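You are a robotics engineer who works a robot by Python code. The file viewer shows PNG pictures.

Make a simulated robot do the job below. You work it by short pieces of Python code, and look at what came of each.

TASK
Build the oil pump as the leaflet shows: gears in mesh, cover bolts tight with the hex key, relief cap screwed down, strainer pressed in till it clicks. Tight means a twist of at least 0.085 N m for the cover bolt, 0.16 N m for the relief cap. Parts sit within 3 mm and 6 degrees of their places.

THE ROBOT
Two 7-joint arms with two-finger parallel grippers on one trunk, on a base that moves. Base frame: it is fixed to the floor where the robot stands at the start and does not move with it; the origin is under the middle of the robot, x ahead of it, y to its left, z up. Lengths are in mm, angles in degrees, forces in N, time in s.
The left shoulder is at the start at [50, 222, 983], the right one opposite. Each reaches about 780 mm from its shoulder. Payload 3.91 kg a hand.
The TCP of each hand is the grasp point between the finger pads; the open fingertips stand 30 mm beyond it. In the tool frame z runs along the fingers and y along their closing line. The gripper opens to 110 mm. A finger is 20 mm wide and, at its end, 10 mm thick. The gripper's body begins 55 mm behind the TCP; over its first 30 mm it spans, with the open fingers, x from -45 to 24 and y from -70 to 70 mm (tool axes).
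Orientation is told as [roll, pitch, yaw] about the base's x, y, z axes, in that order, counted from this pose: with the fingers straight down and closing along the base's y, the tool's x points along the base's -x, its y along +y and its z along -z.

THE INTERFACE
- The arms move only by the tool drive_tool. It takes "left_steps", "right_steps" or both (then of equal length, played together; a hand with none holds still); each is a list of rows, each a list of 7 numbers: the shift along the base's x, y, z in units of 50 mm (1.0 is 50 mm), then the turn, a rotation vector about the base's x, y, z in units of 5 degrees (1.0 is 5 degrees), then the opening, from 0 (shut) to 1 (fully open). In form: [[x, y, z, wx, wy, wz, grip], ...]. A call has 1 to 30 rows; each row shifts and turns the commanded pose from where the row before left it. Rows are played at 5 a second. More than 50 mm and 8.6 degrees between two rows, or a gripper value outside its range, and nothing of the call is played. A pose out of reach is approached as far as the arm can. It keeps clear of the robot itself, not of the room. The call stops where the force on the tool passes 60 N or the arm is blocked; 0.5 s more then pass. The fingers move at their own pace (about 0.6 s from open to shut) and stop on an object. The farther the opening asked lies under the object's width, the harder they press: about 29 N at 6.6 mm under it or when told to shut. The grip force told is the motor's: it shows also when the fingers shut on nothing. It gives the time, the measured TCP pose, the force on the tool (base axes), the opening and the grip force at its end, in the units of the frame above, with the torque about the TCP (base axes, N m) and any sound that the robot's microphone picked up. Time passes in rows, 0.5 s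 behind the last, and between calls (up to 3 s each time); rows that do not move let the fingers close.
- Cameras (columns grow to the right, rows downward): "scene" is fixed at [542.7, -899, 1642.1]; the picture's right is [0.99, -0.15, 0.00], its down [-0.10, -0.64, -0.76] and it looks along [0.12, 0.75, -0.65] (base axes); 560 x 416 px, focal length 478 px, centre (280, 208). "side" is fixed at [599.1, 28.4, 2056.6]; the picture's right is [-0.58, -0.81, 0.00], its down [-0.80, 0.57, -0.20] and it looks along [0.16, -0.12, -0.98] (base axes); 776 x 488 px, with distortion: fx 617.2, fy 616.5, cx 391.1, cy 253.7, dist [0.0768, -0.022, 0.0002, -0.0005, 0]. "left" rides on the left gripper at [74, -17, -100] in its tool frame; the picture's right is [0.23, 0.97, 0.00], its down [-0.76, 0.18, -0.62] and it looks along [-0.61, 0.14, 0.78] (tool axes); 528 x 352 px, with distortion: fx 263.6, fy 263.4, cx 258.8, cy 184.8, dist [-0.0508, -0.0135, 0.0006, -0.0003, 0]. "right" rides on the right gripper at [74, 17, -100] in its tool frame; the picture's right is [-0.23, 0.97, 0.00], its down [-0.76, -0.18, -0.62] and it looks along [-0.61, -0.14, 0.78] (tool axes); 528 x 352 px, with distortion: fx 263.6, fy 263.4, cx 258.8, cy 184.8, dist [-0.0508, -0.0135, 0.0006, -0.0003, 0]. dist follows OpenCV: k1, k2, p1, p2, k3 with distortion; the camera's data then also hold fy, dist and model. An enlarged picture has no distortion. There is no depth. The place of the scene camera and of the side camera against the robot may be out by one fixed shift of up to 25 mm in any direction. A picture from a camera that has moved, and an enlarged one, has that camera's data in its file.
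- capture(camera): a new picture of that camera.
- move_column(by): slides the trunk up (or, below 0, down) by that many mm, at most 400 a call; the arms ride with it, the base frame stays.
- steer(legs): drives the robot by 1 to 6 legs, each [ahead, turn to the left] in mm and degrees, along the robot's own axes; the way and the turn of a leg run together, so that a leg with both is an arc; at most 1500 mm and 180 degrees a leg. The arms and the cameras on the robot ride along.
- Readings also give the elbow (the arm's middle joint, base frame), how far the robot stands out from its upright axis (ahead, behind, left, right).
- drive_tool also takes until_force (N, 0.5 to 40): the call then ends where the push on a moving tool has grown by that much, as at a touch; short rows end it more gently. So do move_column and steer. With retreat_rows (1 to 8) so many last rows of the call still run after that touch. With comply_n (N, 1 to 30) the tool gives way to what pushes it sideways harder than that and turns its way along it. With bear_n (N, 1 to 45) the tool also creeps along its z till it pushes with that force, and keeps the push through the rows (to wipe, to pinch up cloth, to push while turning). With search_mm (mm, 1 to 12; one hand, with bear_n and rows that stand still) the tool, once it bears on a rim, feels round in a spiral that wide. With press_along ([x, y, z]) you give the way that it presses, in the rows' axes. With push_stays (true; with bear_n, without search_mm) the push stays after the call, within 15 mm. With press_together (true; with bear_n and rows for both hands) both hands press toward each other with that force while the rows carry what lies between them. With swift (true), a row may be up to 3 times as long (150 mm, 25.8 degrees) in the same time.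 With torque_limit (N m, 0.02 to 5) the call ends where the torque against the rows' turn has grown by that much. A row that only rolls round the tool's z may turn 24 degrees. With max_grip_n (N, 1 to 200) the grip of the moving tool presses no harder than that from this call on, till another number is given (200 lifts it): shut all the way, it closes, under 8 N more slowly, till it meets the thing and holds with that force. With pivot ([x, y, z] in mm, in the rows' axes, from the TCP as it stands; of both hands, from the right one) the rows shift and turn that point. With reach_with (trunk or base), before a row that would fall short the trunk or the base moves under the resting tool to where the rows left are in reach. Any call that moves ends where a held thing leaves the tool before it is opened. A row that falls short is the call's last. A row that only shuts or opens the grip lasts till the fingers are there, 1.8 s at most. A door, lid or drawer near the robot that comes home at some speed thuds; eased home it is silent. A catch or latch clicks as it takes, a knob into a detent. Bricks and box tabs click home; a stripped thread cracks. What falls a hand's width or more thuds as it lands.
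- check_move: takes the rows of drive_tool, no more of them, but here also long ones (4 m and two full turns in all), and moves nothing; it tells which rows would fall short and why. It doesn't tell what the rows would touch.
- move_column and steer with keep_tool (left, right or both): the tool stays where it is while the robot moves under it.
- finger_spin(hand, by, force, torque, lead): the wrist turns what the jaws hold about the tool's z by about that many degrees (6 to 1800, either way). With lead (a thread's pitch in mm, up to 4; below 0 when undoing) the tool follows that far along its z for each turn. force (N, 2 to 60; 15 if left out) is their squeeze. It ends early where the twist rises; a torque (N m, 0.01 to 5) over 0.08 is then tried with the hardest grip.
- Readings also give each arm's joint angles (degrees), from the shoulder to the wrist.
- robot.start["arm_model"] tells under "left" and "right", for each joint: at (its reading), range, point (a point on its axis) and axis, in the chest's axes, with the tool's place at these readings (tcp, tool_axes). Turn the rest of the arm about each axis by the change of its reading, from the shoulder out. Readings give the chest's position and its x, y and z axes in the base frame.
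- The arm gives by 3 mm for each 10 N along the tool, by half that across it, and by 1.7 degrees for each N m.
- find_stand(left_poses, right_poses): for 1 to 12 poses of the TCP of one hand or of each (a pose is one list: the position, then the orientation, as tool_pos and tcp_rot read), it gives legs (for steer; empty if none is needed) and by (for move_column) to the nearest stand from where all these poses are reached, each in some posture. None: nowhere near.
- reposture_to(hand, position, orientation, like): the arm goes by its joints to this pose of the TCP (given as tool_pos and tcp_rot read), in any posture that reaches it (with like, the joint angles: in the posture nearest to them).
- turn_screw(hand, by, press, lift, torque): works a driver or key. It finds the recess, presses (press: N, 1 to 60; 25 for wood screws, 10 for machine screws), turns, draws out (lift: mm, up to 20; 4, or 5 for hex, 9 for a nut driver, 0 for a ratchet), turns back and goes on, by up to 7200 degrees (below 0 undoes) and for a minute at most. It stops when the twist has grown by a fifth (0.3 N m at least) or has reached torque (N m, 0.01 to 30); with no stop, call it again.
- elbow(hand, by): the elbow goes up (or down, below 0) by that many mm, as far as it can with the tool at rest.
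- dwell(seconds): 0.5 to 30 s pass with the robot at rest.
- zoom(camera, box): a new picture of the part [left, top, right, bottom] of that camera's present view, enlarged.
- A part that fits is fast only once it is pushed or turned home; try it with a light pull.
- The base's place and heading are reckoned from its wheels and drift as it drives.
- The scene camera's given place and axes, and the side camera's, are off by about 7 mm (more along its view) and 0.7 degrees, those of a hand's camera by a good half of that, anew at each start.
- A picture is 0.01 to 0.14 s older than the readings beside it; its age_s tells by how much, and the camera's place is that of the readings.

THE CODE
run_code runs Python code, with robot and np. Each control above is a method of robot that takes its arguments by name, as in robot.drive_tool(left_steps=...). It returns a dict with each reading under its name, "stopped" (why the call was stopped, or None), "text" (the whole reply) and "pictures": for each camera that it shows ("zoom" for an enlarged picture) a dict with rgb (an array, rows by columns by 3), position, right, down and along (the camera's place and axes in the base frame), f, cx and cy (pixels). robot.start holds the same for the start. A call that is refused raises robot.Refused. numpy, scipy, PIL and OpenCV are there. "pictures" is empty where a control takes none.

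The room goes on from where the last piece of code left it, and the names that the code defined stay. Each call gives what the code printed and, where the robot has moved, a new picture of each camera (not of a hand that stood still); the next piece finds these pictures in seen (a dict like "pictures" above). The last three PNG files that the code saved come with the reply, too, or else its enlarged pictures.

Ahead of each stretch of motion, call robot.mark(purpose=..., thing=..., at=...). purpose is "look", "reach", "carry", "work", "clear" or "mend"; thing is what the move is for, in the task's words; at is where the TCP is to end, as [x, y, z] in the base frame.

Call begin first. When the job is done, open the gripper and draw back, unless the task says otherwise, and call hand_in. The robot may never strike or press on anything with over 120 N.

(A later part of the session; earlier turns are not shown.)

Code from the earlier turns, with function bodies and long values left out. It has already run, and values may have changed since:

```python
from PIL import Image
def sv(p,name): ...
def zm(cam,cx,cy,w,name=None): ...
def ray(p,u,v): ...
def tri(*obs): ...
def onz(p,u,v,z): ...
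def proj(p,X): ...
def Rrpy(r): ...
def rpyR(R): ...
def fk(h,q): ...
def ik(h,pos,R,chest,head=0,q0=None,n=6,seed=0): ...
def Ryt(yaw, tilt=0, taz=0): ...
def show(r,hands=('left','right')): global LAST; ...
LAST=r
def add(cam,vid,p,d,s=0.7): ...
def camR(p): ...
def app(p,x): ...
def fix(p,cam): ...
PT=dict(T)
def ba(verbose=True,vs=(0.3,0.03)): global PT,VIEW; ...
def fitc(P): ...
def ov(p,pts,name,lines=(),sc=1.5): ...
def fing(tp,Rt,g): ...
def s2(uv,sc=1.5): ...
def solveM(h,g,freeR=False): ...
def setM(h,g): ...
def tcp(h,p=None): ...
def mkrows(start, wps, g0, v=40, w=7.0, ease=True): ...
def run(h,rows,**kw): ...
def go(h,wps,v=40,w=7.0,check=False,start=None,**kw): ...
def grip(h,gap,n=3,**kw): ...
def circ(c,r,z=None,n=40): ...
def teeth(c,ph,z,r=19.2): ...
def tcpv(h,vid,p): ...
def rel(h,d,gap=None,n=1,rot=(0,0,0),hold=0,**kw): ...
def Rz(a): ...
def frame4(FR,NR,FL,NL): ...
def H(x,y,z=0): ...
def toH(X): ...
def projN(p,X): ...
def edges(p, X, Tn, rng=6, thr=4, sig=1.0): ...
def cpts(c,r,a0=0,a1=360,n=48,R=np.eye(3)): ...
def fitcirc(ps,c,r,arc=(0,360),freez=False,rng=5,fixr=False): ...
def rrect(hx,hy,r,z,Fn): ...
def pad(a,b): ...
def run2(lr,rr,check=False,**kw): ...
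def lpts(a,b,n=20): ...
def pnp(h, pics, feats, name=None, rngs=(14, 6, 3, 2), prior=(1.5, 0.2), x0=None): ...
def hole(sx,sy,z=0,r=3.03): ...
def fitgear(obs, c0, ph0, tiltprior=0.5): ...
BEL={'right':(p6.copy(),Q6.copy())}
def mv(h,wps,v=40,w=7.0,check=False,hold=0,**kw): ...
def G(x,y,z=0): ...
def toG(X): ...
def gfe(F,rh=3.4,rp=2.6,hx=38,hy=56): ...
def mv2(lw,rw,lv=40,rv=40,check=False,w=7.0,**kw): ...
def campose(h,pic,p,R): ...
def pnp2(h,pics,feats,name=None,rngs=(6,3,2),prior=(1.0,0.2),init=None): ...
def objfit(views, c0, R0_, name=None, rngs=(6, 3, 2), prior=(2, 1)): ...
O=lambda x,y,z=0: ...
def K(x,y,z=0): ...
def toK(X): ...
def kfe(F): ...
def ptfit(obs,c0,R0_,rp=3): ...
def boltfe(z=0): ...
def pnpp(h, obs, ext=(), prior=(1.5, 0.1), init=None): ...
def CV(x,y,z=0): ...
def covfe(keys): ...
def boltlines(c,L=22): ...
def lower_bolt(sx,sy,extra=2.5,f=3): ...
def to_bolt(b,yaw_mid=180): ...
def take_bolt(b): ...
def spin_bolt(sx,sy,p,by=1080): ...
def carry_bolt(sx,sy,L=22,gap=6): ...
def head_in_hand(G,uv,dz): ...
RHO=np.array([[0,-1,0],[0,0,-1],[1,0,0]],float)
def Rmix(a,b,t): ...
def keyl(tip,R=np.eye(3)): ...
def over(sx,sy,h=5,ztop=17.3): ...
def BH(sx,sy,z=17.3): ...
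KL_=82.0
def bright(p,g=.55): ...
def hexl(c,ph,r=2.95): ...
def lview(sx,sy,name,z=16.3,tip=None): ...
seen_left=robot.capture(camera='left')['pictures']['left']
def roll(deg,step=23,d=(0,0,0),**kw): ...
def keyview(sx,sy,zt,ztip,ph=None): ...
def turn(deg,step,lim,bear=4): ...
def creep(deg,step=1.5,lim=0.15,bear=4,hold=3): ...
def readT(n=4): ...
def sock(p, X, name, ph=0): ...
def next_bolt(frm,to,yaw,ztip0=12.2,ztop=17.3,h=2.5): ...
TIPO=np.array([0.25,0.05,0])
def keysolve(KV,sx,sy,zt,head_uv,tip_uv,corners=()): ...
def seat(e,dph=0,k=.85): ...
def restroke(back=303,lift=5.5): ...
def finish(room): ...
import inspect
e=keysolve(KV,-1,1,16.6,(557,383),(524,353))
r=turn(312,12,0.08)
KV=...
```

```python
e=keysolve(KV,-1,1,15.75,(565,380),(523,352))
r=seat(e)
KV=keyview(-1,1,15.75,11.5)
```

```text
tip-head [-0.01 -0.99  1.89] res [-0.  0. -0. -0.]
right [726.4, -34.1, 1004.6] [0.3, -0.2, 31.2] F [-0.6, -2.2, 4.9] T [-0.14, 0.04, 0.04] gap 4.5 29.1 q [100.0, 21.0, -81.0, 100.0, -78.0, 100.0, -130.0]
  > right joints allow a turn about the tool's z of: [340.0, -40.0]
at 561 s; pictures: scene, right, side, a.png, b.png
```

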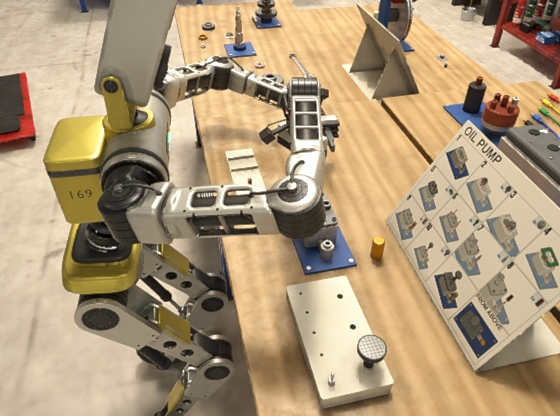

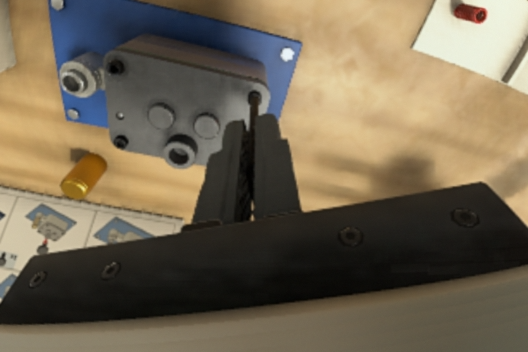

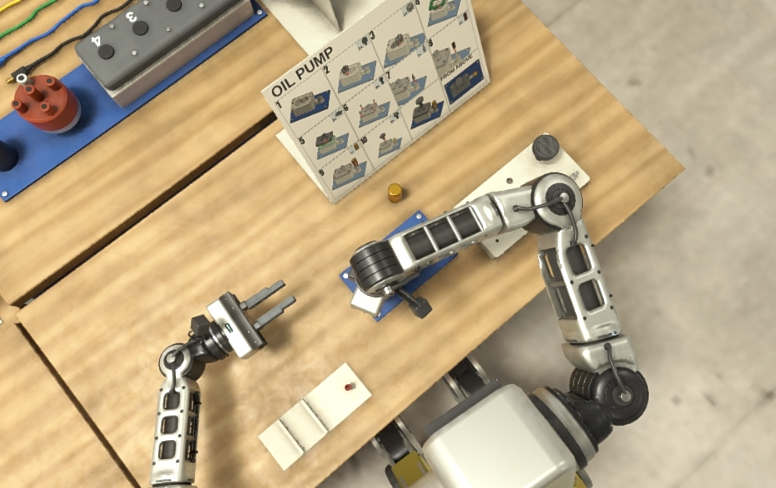

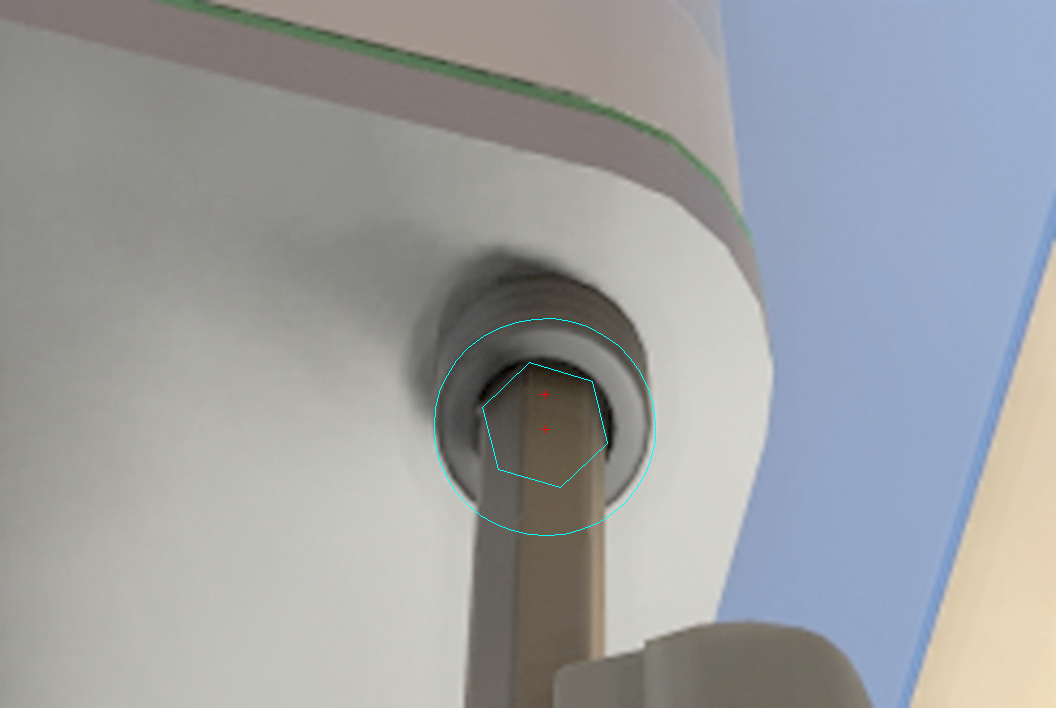

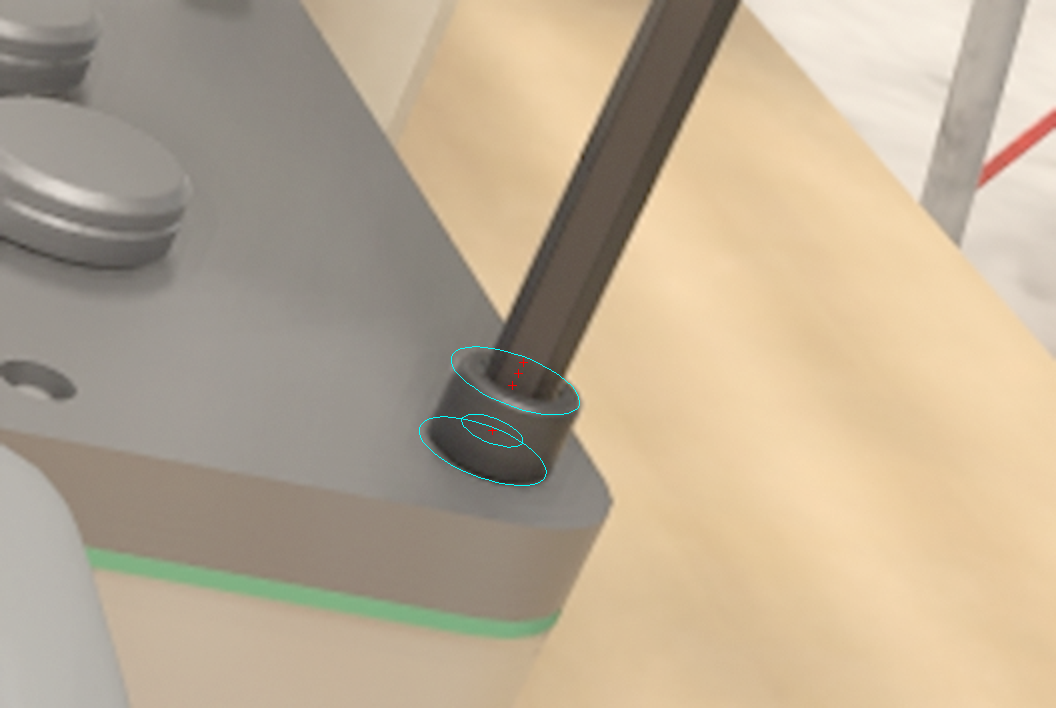

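```python
r=run('right',[[0,0,0,0,0,-12/5,0]]*8+[[0,0,0,0,0,-6/5,0]]*22,torque_limit=0.075,bear_n=4)
if r['stopped']:
    r=creep(16,2,lim=0.17,hold=1)
    if r['stopped']: creep(3,1,lim=0.15,hold=1)
    readT(2)
```

```text
STOPPED stopped in row 23 (right hand): the torque grew by the amount asked; the commanded pose is now the measured one
right [725.7, -33.4, 1003.4] [0.1, -0.6, -145.4] F [0.4, 0.3, 0.0] T [0.0, -0.02, 0.0] gap 4.5 28.5 q [108.0, 21.0, -91.0, 100.0, -72.0, 93.0, 44.0]
  > right joints allow a turn about the tool's z of: [160.0, -220.0]
  > stopped in row 23 (right hand): the torque grew by the amount asked; the commanded pose is now the measured one
STOPPED stopped in row 6 (right hand): the torque grew by the amount asked; the commanded pose is now the measured one
right [725.6, -33.5, 1003.4] [0.0, -0.6, -154.3] F [0.4, 0.1, 0.3] T [0.09, -0.03, 0.07] gap 4.5 28.6 q [109.0, 22.0, -92.0, 100.0, -71.0, 92.0, 53.0]
  > right joints allow a turn about the tool's z of: [150.0, -220.0]
  > stopped in row 6 (right hand): the torque grew by the amount asked; the commanded pose is now the measured one
   turned 8.9
right [725.6, -33.2, 1003.4] [0.1, -0.7, -156.7] F [0.3, -1.4, 2.4] T [0.01, -0.06, 0.19] gap 4.5 29.1 q [109.0, 21.0, -92.0, 100.0, -71.0, 92.0, 56.0]
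  > right joints allow a turn about the tool's z of: [150.0, -230.0]
   turned 2.4
   Tz [0.19, 0.13, 0.15] mean 0.157
at 571 s; pictures: scene, right, side
```

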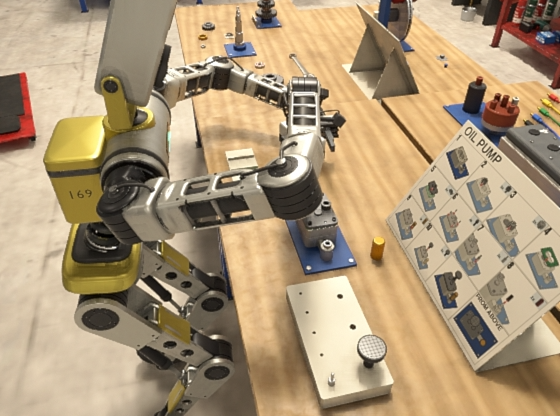

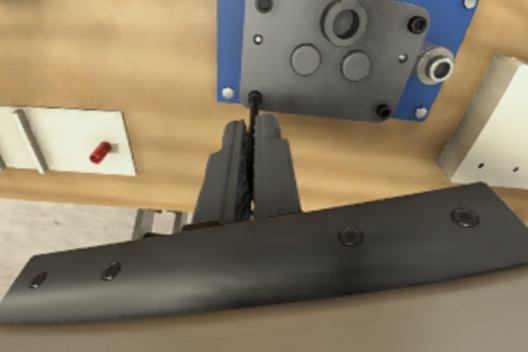

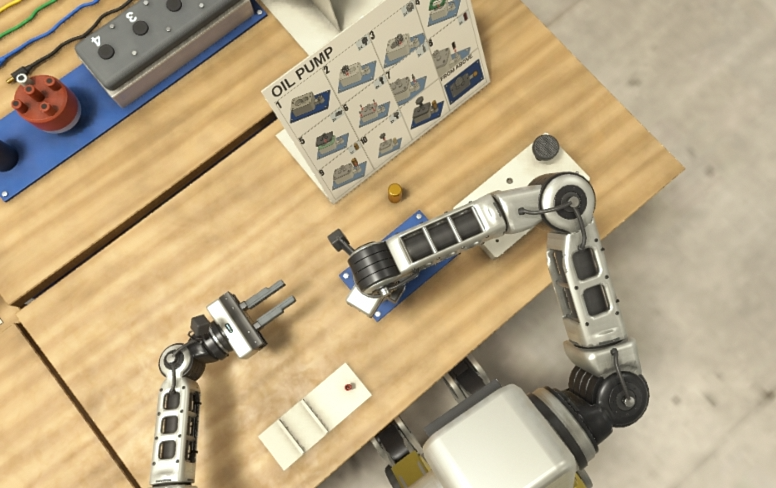

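```python
Qn=Rrpy(LAST['right_tcp_rot']);p0=BH(-1,1,11)-Qn@[0,0,KL_]
G=zm('right',264,14,44);q=campose('right',G,p0,Qn)
ov(bright(q),[BH(1,1,15.25)],'a.png',[circ(BH(1,1,15.25),5)],sc=2)
ql=lview(1,1,'b.png',15.25)
I=Image.new('RGB',(722,361));I.paste(sock(q,BH(1,1,15.25),'right'),(0,0))
u,v=proj(campose('left',seen_left,*BEL['left']),BH(1,1,15.25));L=zm('left',u,v,44)
I.paste(sock(campose('left',L,*BEL['left']),BH(1,1,15.25),'left'),(361,0));I.save('c.png')
```

```text
at 571 s; pictures: a.png, b.png, c.png
```

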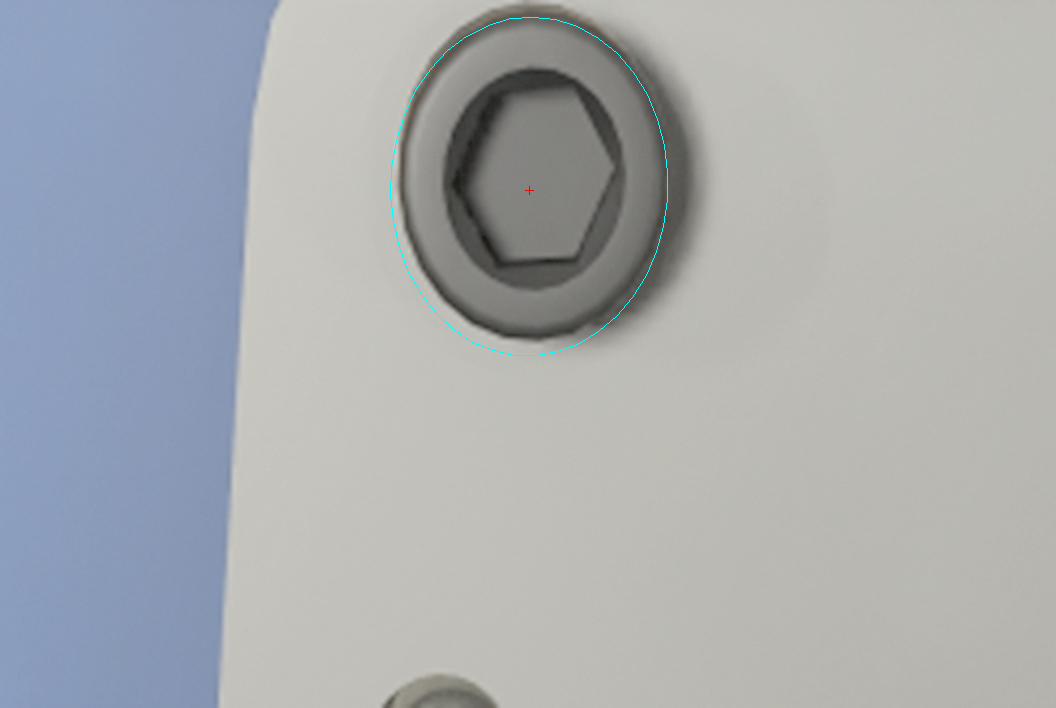

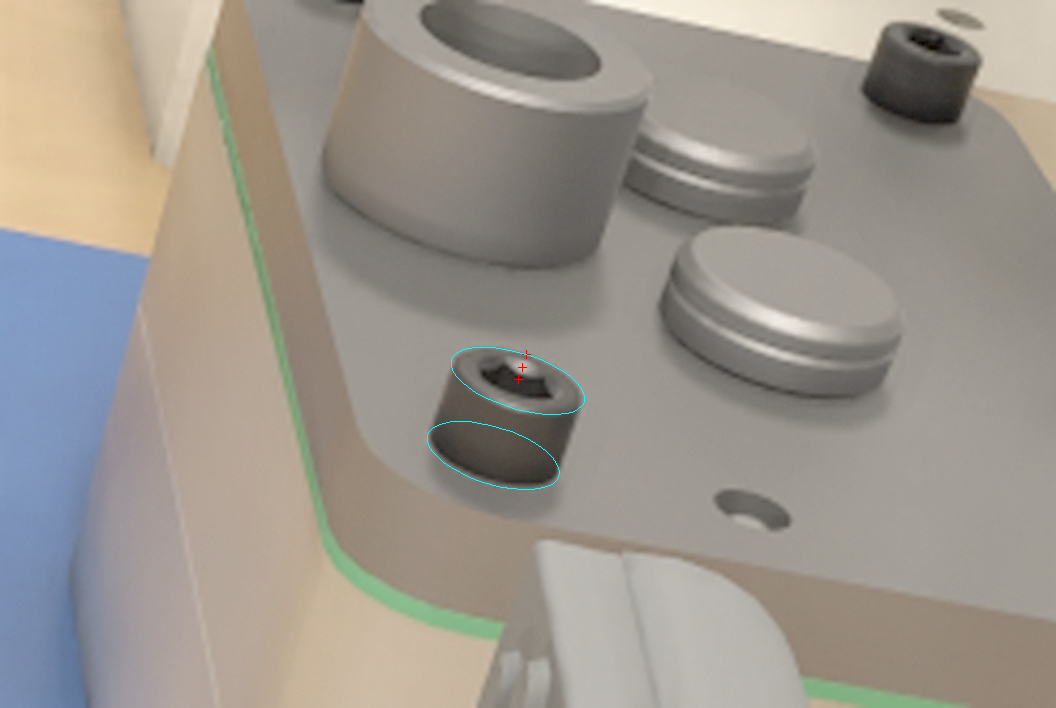

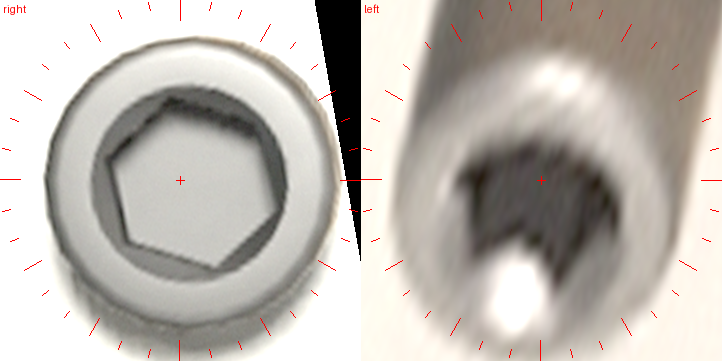

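```python
r=next_bolt((-1,1),(1,1),-75.5,ztop=15.25,h=4.5)
KV=keyview(1,1,15.25,17.3)
```

```text
right [781.7, -28.6, 1009.9] [0.1, 0.0, -76.1] F [-0.3, -0.2, 0.4] T [0.01, 0.02, 0.0] gap 4.5 29.5 q [103.0, 17.0, -85.0, 86.0, -78.0, 99.0, -34.0]
  > right joints allow a turn about the tool's z of: [210.0, -140.0]
at 574 s; pictures: scene, right, side, a.png, b.png
```

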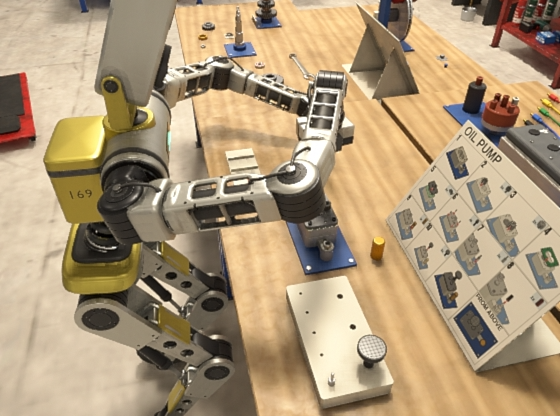

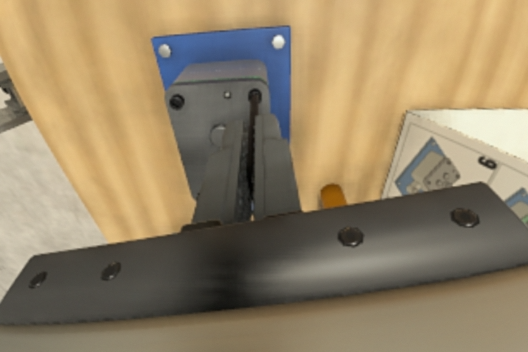

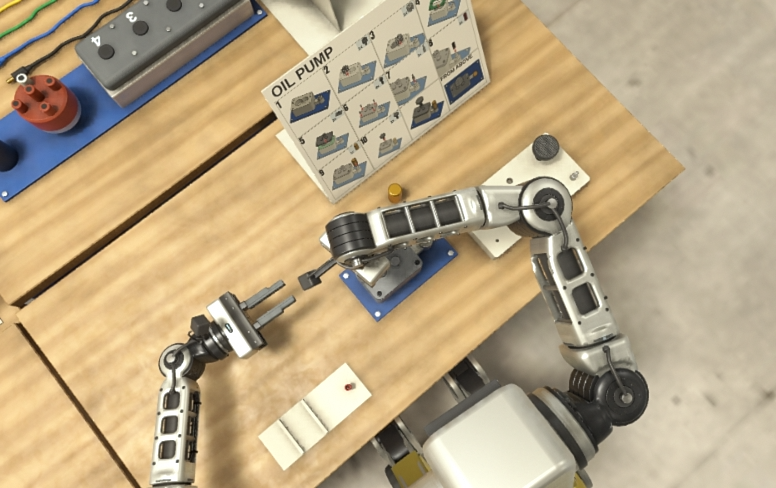

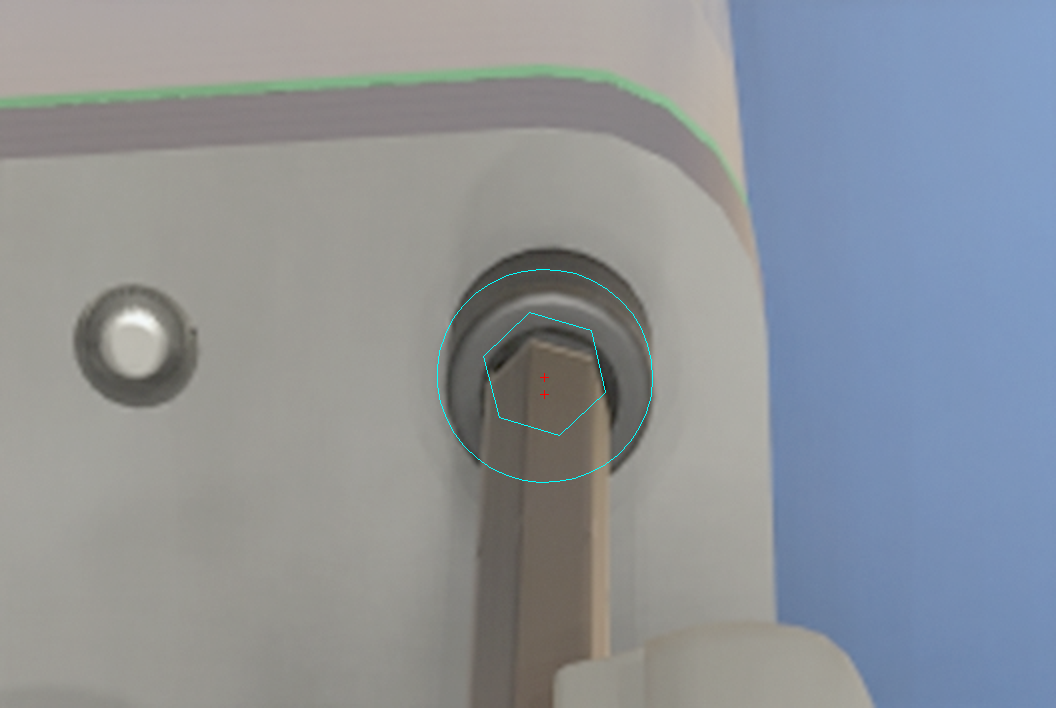

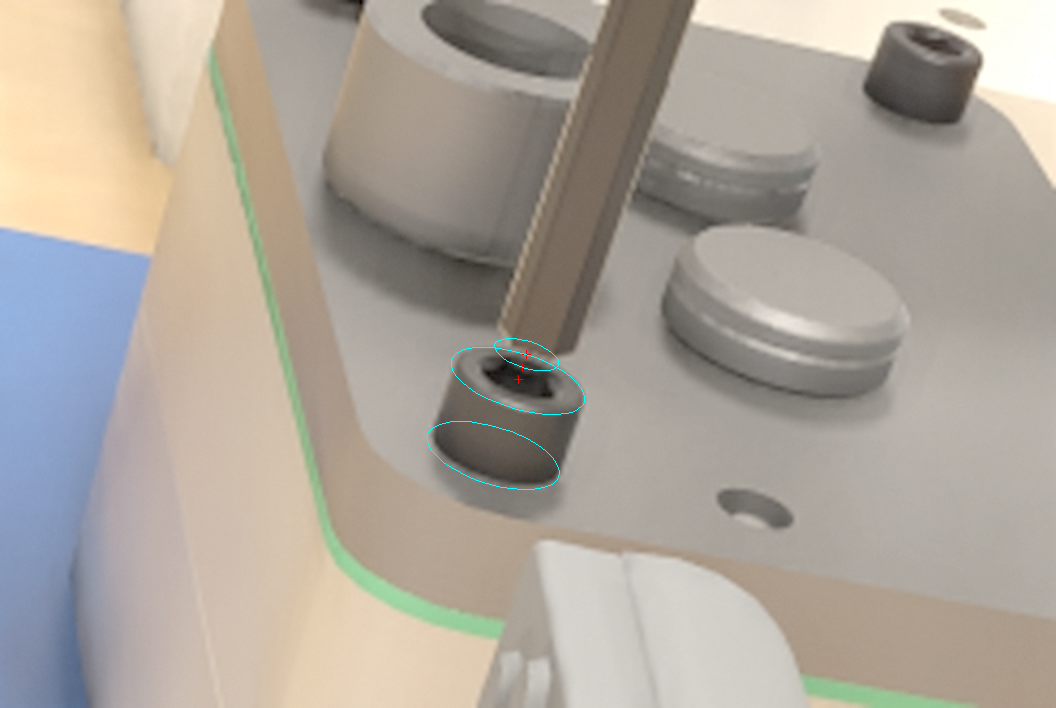

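```python
e=keysolve(KV,1,1,15.25,(549,393),(536,341))
robot.mark(purpose='work',thing='cover bolt',at=list(BH(1,1,11)+[0,0,KL_]))
z0=LAST['right_tool_pos'][2];r=seat(e,0.5)
if z0-r['right_tool_pos'][2]>e[2]+2:
    creep(14,1,lim=0.12,hold=1)
KV=keyview(1,1,15.25,11)
```

```text
tip-head [-0.13  1.63  3.84] res [-0.7 -0.2  1.1  0.5]
STOPPED stopped in row 9 (right hand): the force on the tool changed by as much as was asked; the commanded pose now lies on the row's line, as far along as the tool got
right [780.5, -30.7, 1003.2] [0.4, 0.0, -75.7] F [0.5, 0.0, 0.1] T [-0.01, -0.05, 0.01] gap 4.5 29.3 q [102.0, 18.0, -86.0, 87.0, -79.0, 98.0, -34.0]
  > right joints allow a turn about the tool's z of: [210.0, -130.0]
  > stopped in row 9 (right hand): the force on the tool changed by as much as was asked; the commanded pose now lies on the row's line, as far along as the tool got
STOPPED stopped in row 12 (right hand): the torque grew by the amount asked; the commanded pose is now the measured one
right [780.8, -30.4, 1003.2] [0.2, 0.0, -85.3] F [0.3, -0.5, 0.7] T [0.03, 0.05, 0.07] gap 4.5 29.4 q [102.0, 18.0, -86.0, 86.0, -79.0, 98.0, -24.0]
  > right joints allow a turn about the tool's z of: [200.0, -140.0]
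  > stopped in row 12 (right hand): the torque grew by the amount asked; the commanded pose is now the measured one
   turned 9.6
at 579 s; pictures: scene, right, side, a.png, b.png
```

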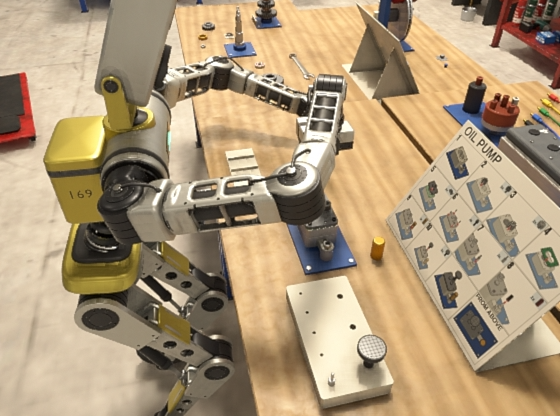

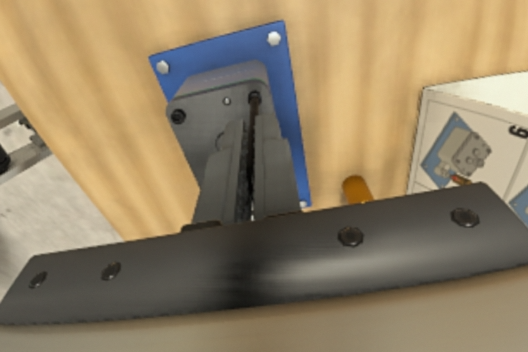

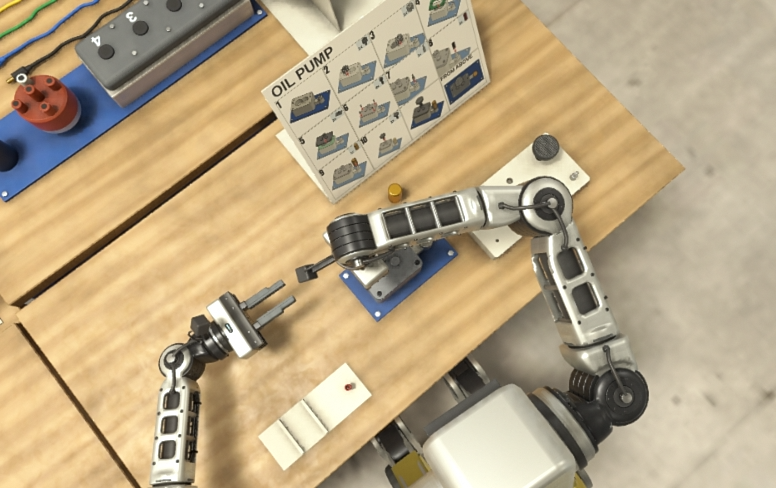

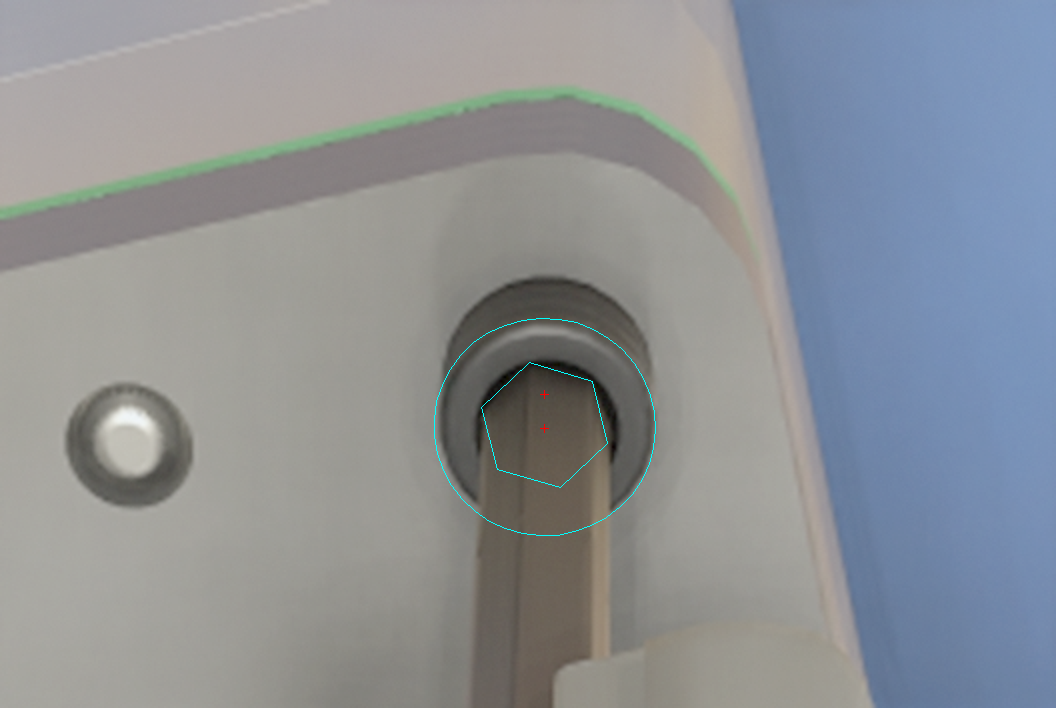

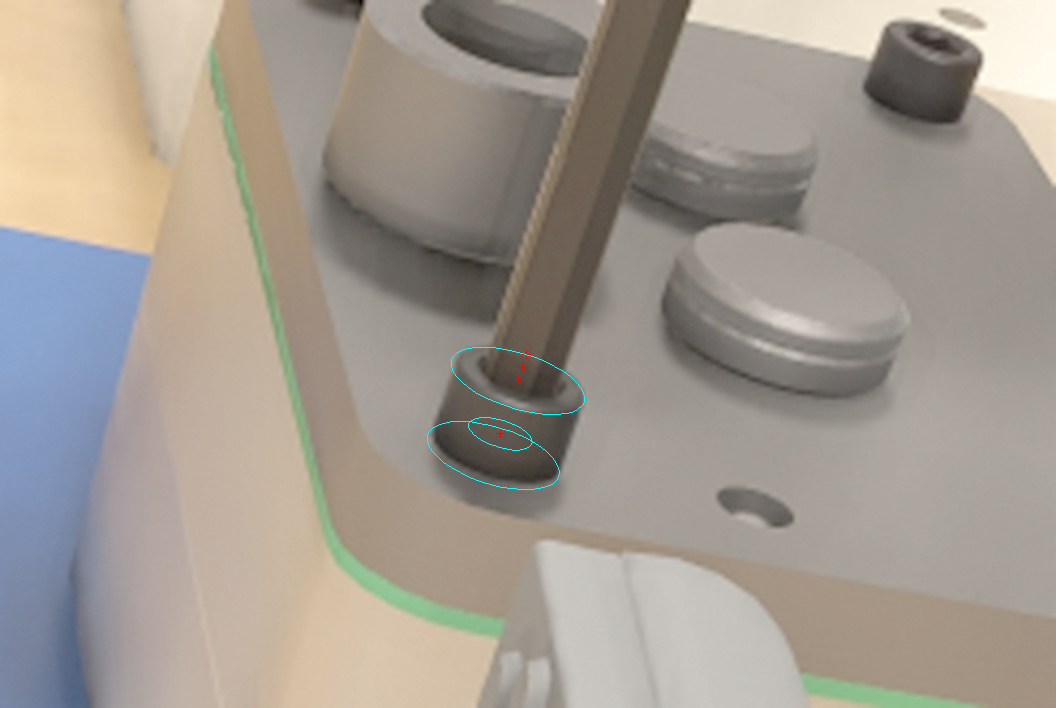

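```python
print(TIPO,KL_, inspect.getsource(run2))
Qn=Rrpy(LAST['right_tcp_rot']);p0=BH(1,1,11)-Qn@[0,0,KL_]
BEL['right']=(p0,Qn);y0=LAST['right_tcp_rot'][2]
pRH=np.array([820.3,28.6,1026.]);pL2=np.array([820.,56.5,965.])
rw=[(p0+[0,0,0.5],Rz(4)@Qn,None),(p0+[0,0,9],Rz(4)@Qn,None),(p0+[8,5,20],Ryt(y0+14),None),(np.array([819.,5,1026]),Ryt(-12),None),(pRH,Ryt(0),None)]
lw=[(pL2,RHO,24)]
mv2(lw,rw,lv=5,rv=[6,6,14,20,10],check=True,w=8)
```

```text
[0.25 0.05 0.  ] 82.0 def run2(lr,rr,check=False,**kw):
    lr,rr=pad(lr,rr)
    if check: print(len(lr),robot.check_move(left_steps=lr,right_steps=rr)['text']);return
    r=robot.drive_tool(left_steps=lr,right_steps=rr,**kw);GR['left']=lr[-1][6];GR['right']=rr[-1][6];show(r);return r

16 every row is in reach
at 579 s; pictures: scene, side
```

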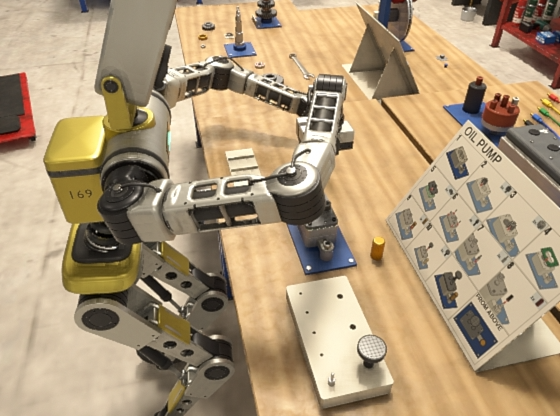

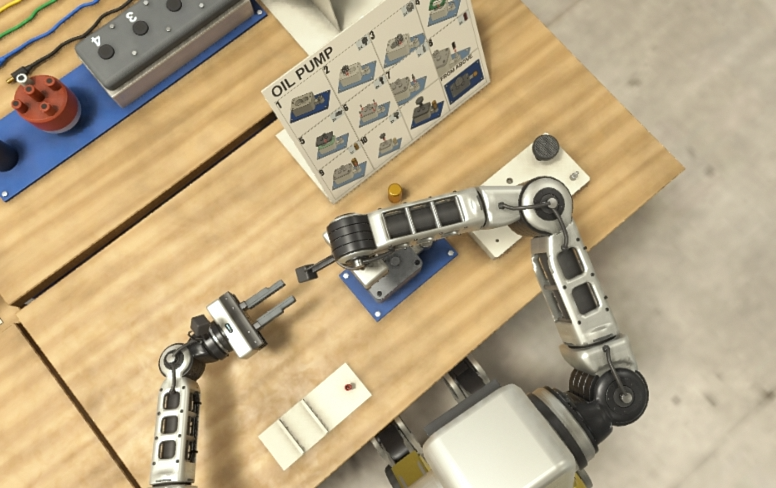

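```python
robot.mark(purpose='carry',thing='hex key',at=list(pRH))
r=mv2(lw,rw,lv=5,rv=[6,6,14,20,10],w=8)
def kl(p,Q): return [[p+Q@np.array([0,0,z]) for z in (30,KL_)]]
G=zm('right',254,110,110);q=campose('right',G,*BEL['right'])
ov(bright(q),[BEL['right'][0]+[0,0,-61]],'a.png',kl(*BEL['right'])+fing(*BEL['left'],24),sc=2)
L=zm('left',262,140,130);ql=campose('left',L,*BEL['left'])
ov(bright(ql),[BEL['right'][0]+[0,0,-61]],'b.png',kl(*BEL['right'])+fing(*BEL['left'],24),sc=2)
u,v=proj(campose('right',r['pictures']['right'],*BEL['right']),BH(1,1,15.25))
G2=zm('right',u,v,44);sock(campose('right',G2,*BEL['right']),BH(1,1,15.25),'FL').save('c.png')
```

```text
left [820.6, 51.0, 964.8] [175.6, 89.7, -94.1] F [-0.3, 0.4, -0.1] T [-0.01, 0.03, -0.02] gap 23.6 0.0 q [72.0, 45.0, -86.0, 87.0, -4.0, 48.0, -103.0]
right [821.2, 26.8, 1024.8] [-0.2, 0.0, -0.4] F [0.7, 0.1, -0.1] T [-0.02, 0.02, -0.01] gap 4.5 28.5 q [102.0, 2.0, -82.0, 63.0, -83.0, 103.0, -117.0]
  > left joints allow a turn about the tool's z of: [100.0, -310.0]
  > right joints allow a turn about the tool's z of: [290.0, -50.0]
   aim [820.   56.5 965. ] cam [817.56  51.72 966.42]
   aim [ 820.3   28.6 1026. ] cam [ 820.39   27.97 1025.34]
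Traceback (most recent call last):
  File "code141", line 8, in <module>
    u,v=proj(campose('right',r['pictures']['right'],*BEL['right']),BH(1,1,15.25))
                             ~~~~~~~~~~~~~^^^^^^^^^
KeyError: 'right'
at 583 s; pictures: scene, right, left, side, a.png, b.png
```

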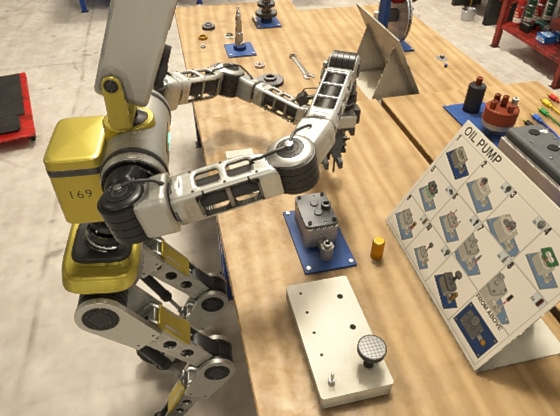

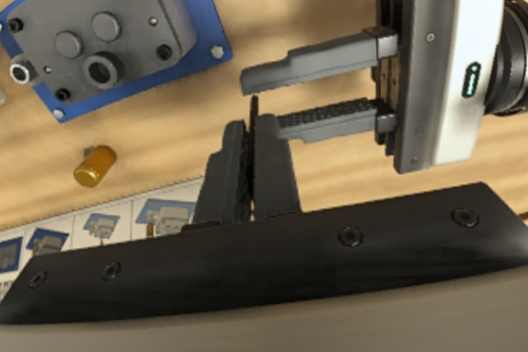

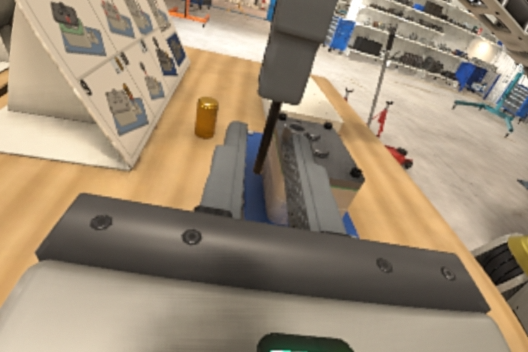

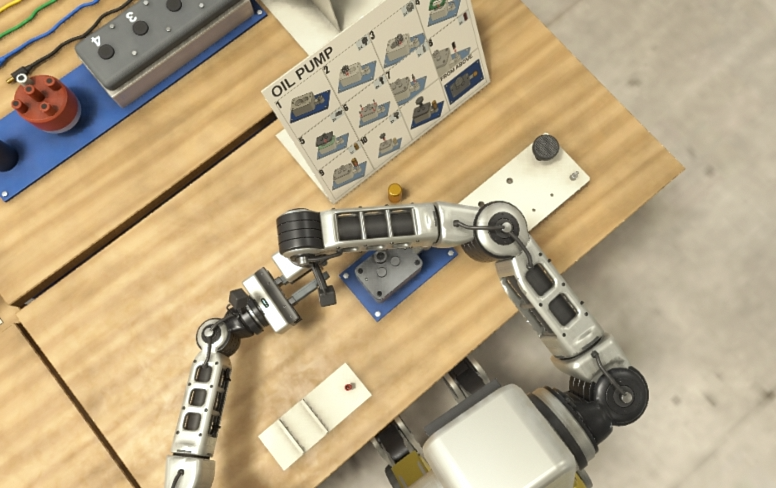

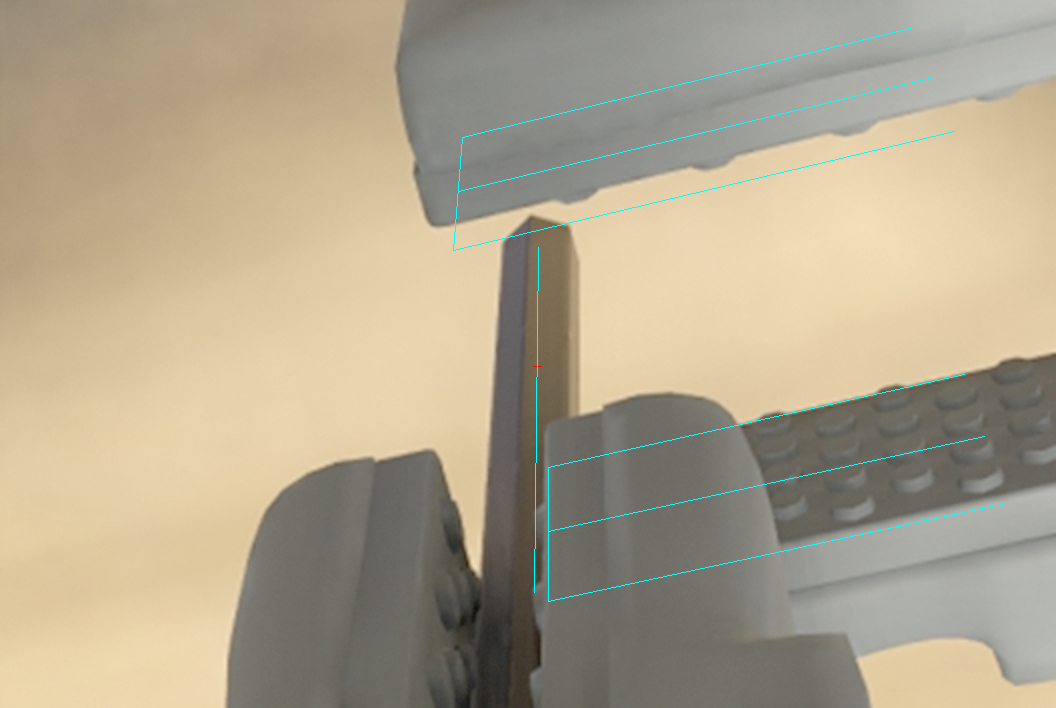

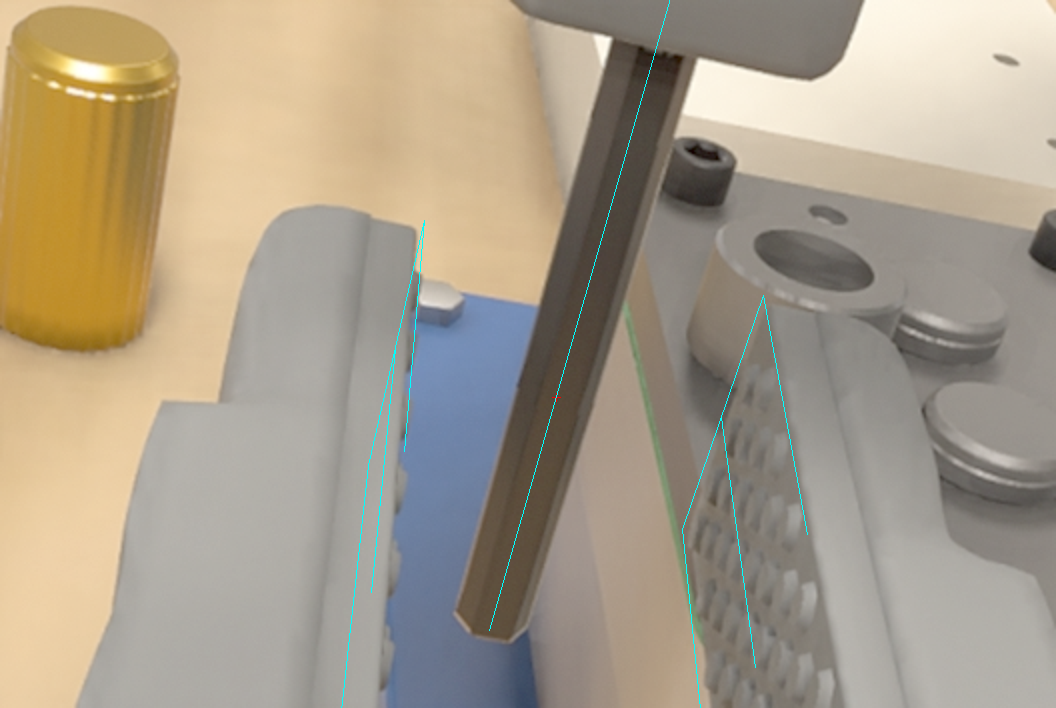

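```python
u,v=proj(campose('right',seen['right'],*BEL['right']),BH(1,1,15.25))
G2=zm('right',u,v,44);I=sock(campose('right',G2,*BEL['right']),BH(1,1,15.25),'FL');I.resize((722,722)).save('c.png')
```

```text
at 583 s; pictures: c.png
```

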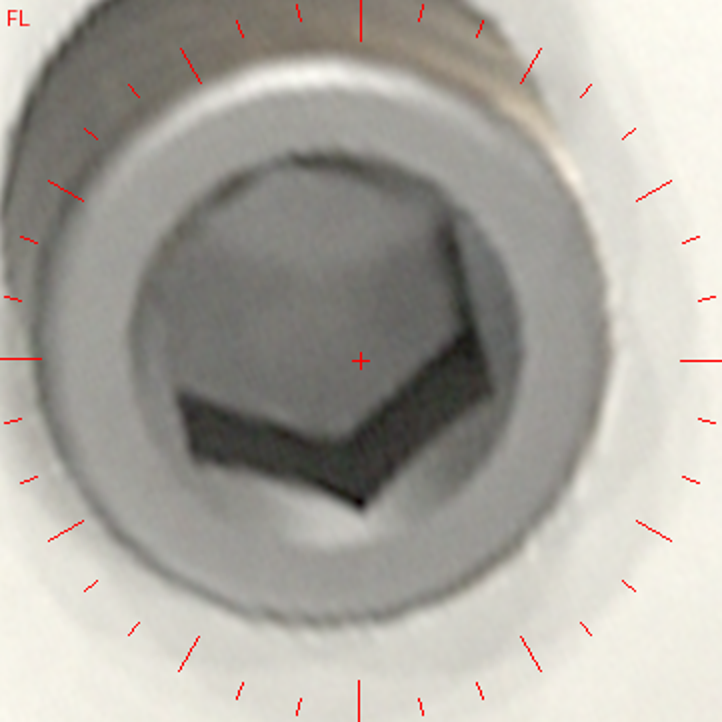

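```python
robot.mark(purpose='reach',thing='hex key',at=list(pL2))
grip('left',0,n=3)
S0=fix(robot.capture(camera='side')['pictures']['side'],'side');C0=fix(robot.capture(camera='scene')['pictures']['scene'],'scene')
def both(X,w=(60,50),names=('a.png','b.png'),pts=(),lines=()):
    out=[]
    for cam,P0,ww,nm in(('side',S0,w[0],names[0]),('scene',C0,w[1],names[1])):
        u,v=proj(P0,X);q=fix(zm(cam,u,v,ww),cam);ov(q,list(pts),nm,lines,sc=1.5);out.append(q)
    return out
P=PT['plunger']
PLv=both(P-[0,0,15],pts=[P],lines=[circ(P,2.5),circ(P,5,878.7)])
```

```text
left [821.0, 51.0, 964.8] [157.1, 89.7, -112.6] F [2.0, -0.1, 0.0] T [-0.02, 0.07, 0.03] gap 4.6 29.2 q [72.0, 45.0, -86.0, 87.0, -4.0, 48.0, -103.0]
  > left joints allow a turn about the tool's z of: [100.0, -310.0]
at 584 s; pictures: scene, left, side, a.png, b.png
```

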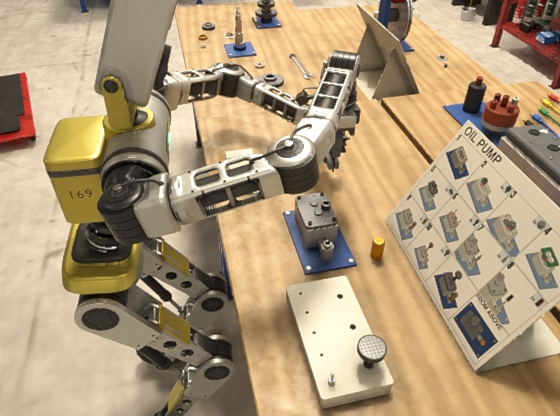

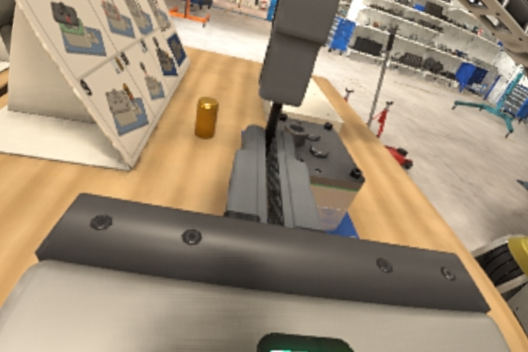

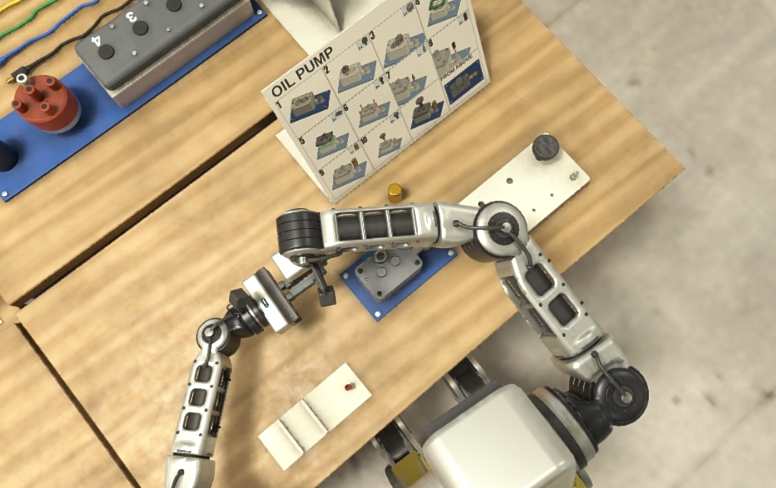

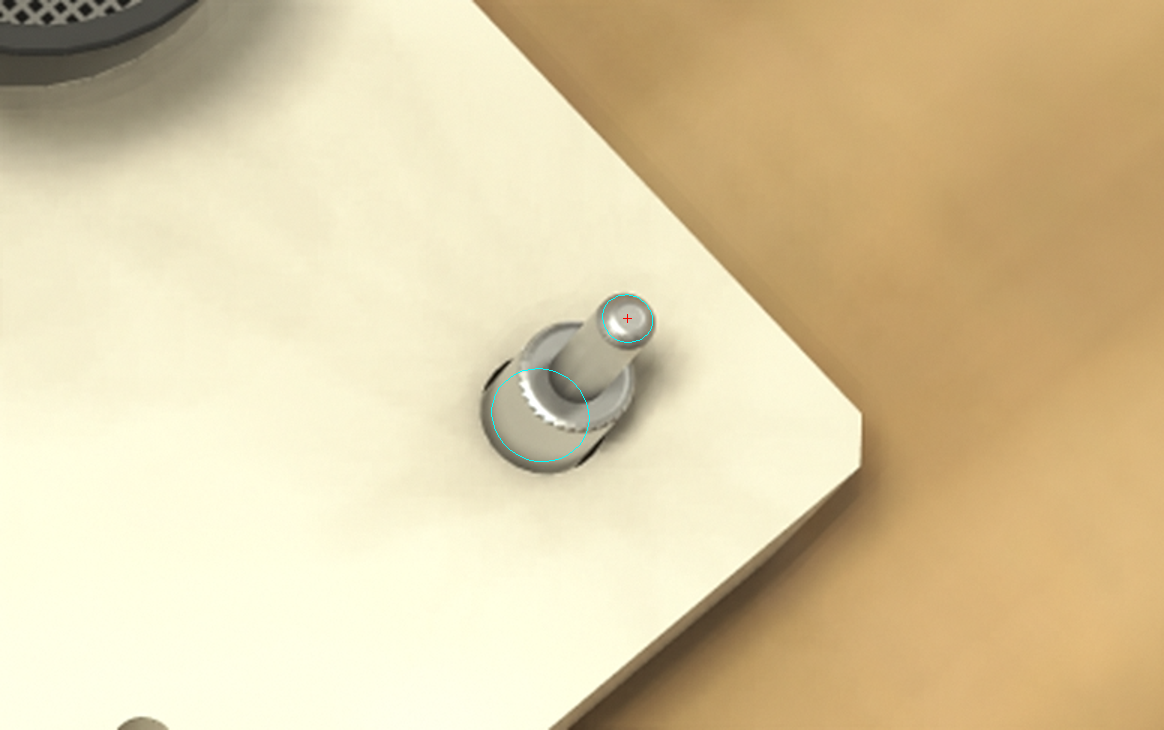

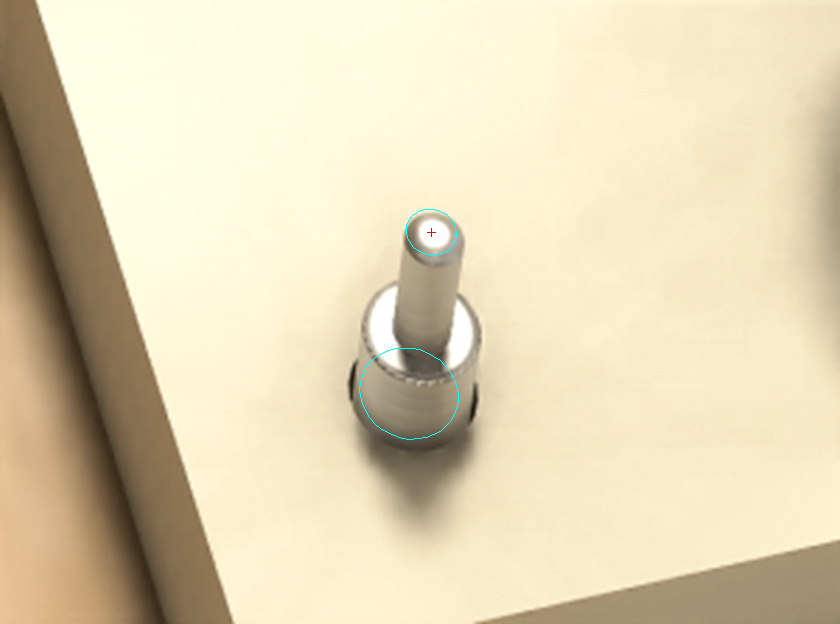

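```python
a,b=PLv
print('top',tri((a,*s2((628,318))),(b,*s2((434,233)))))
print('shoulder',tri((a,*s2((577,376))),(b,*s2((421,328)))))
print('hole',tri((a,*s2((545,412))),(b,*s2((414,391)))))
print(np.linalg.norm(onz(b,*s2((361,328)),891)-onz(b,*s2((481,335)),891)), np.linalg.norm(onz(b,*s2((403,240)),908)-onz(b,*s2((464,244)),908)))
P=PT['relief']
u,v=proj(C0,P-[0,0,10]);Rb=fix(zm('scene',u,v,50),'scene');ov(Rb,[P],'a.png',[circ(P,6),circ(P,9)])
P=np.array([878,-176,896.]);CPv=both(P-[0,0,20],names=('b.png','c.png'),pts=[P],lines=[circ(P,12),circ(P,12,849)])
```

```text
top (array([ 698.61, -481.71,  909.27]), [0.11, 0.11])
shoulder (array([ 698.56, -481.69,  891.39]), [0.18, 0.18])
hole (array([ 698.62, -481.86,  879.54]), [0.24, 0.24])
12.063333756536144 6.046783587627655
at 584 s; pictures: a.png, b.png, c.png
```

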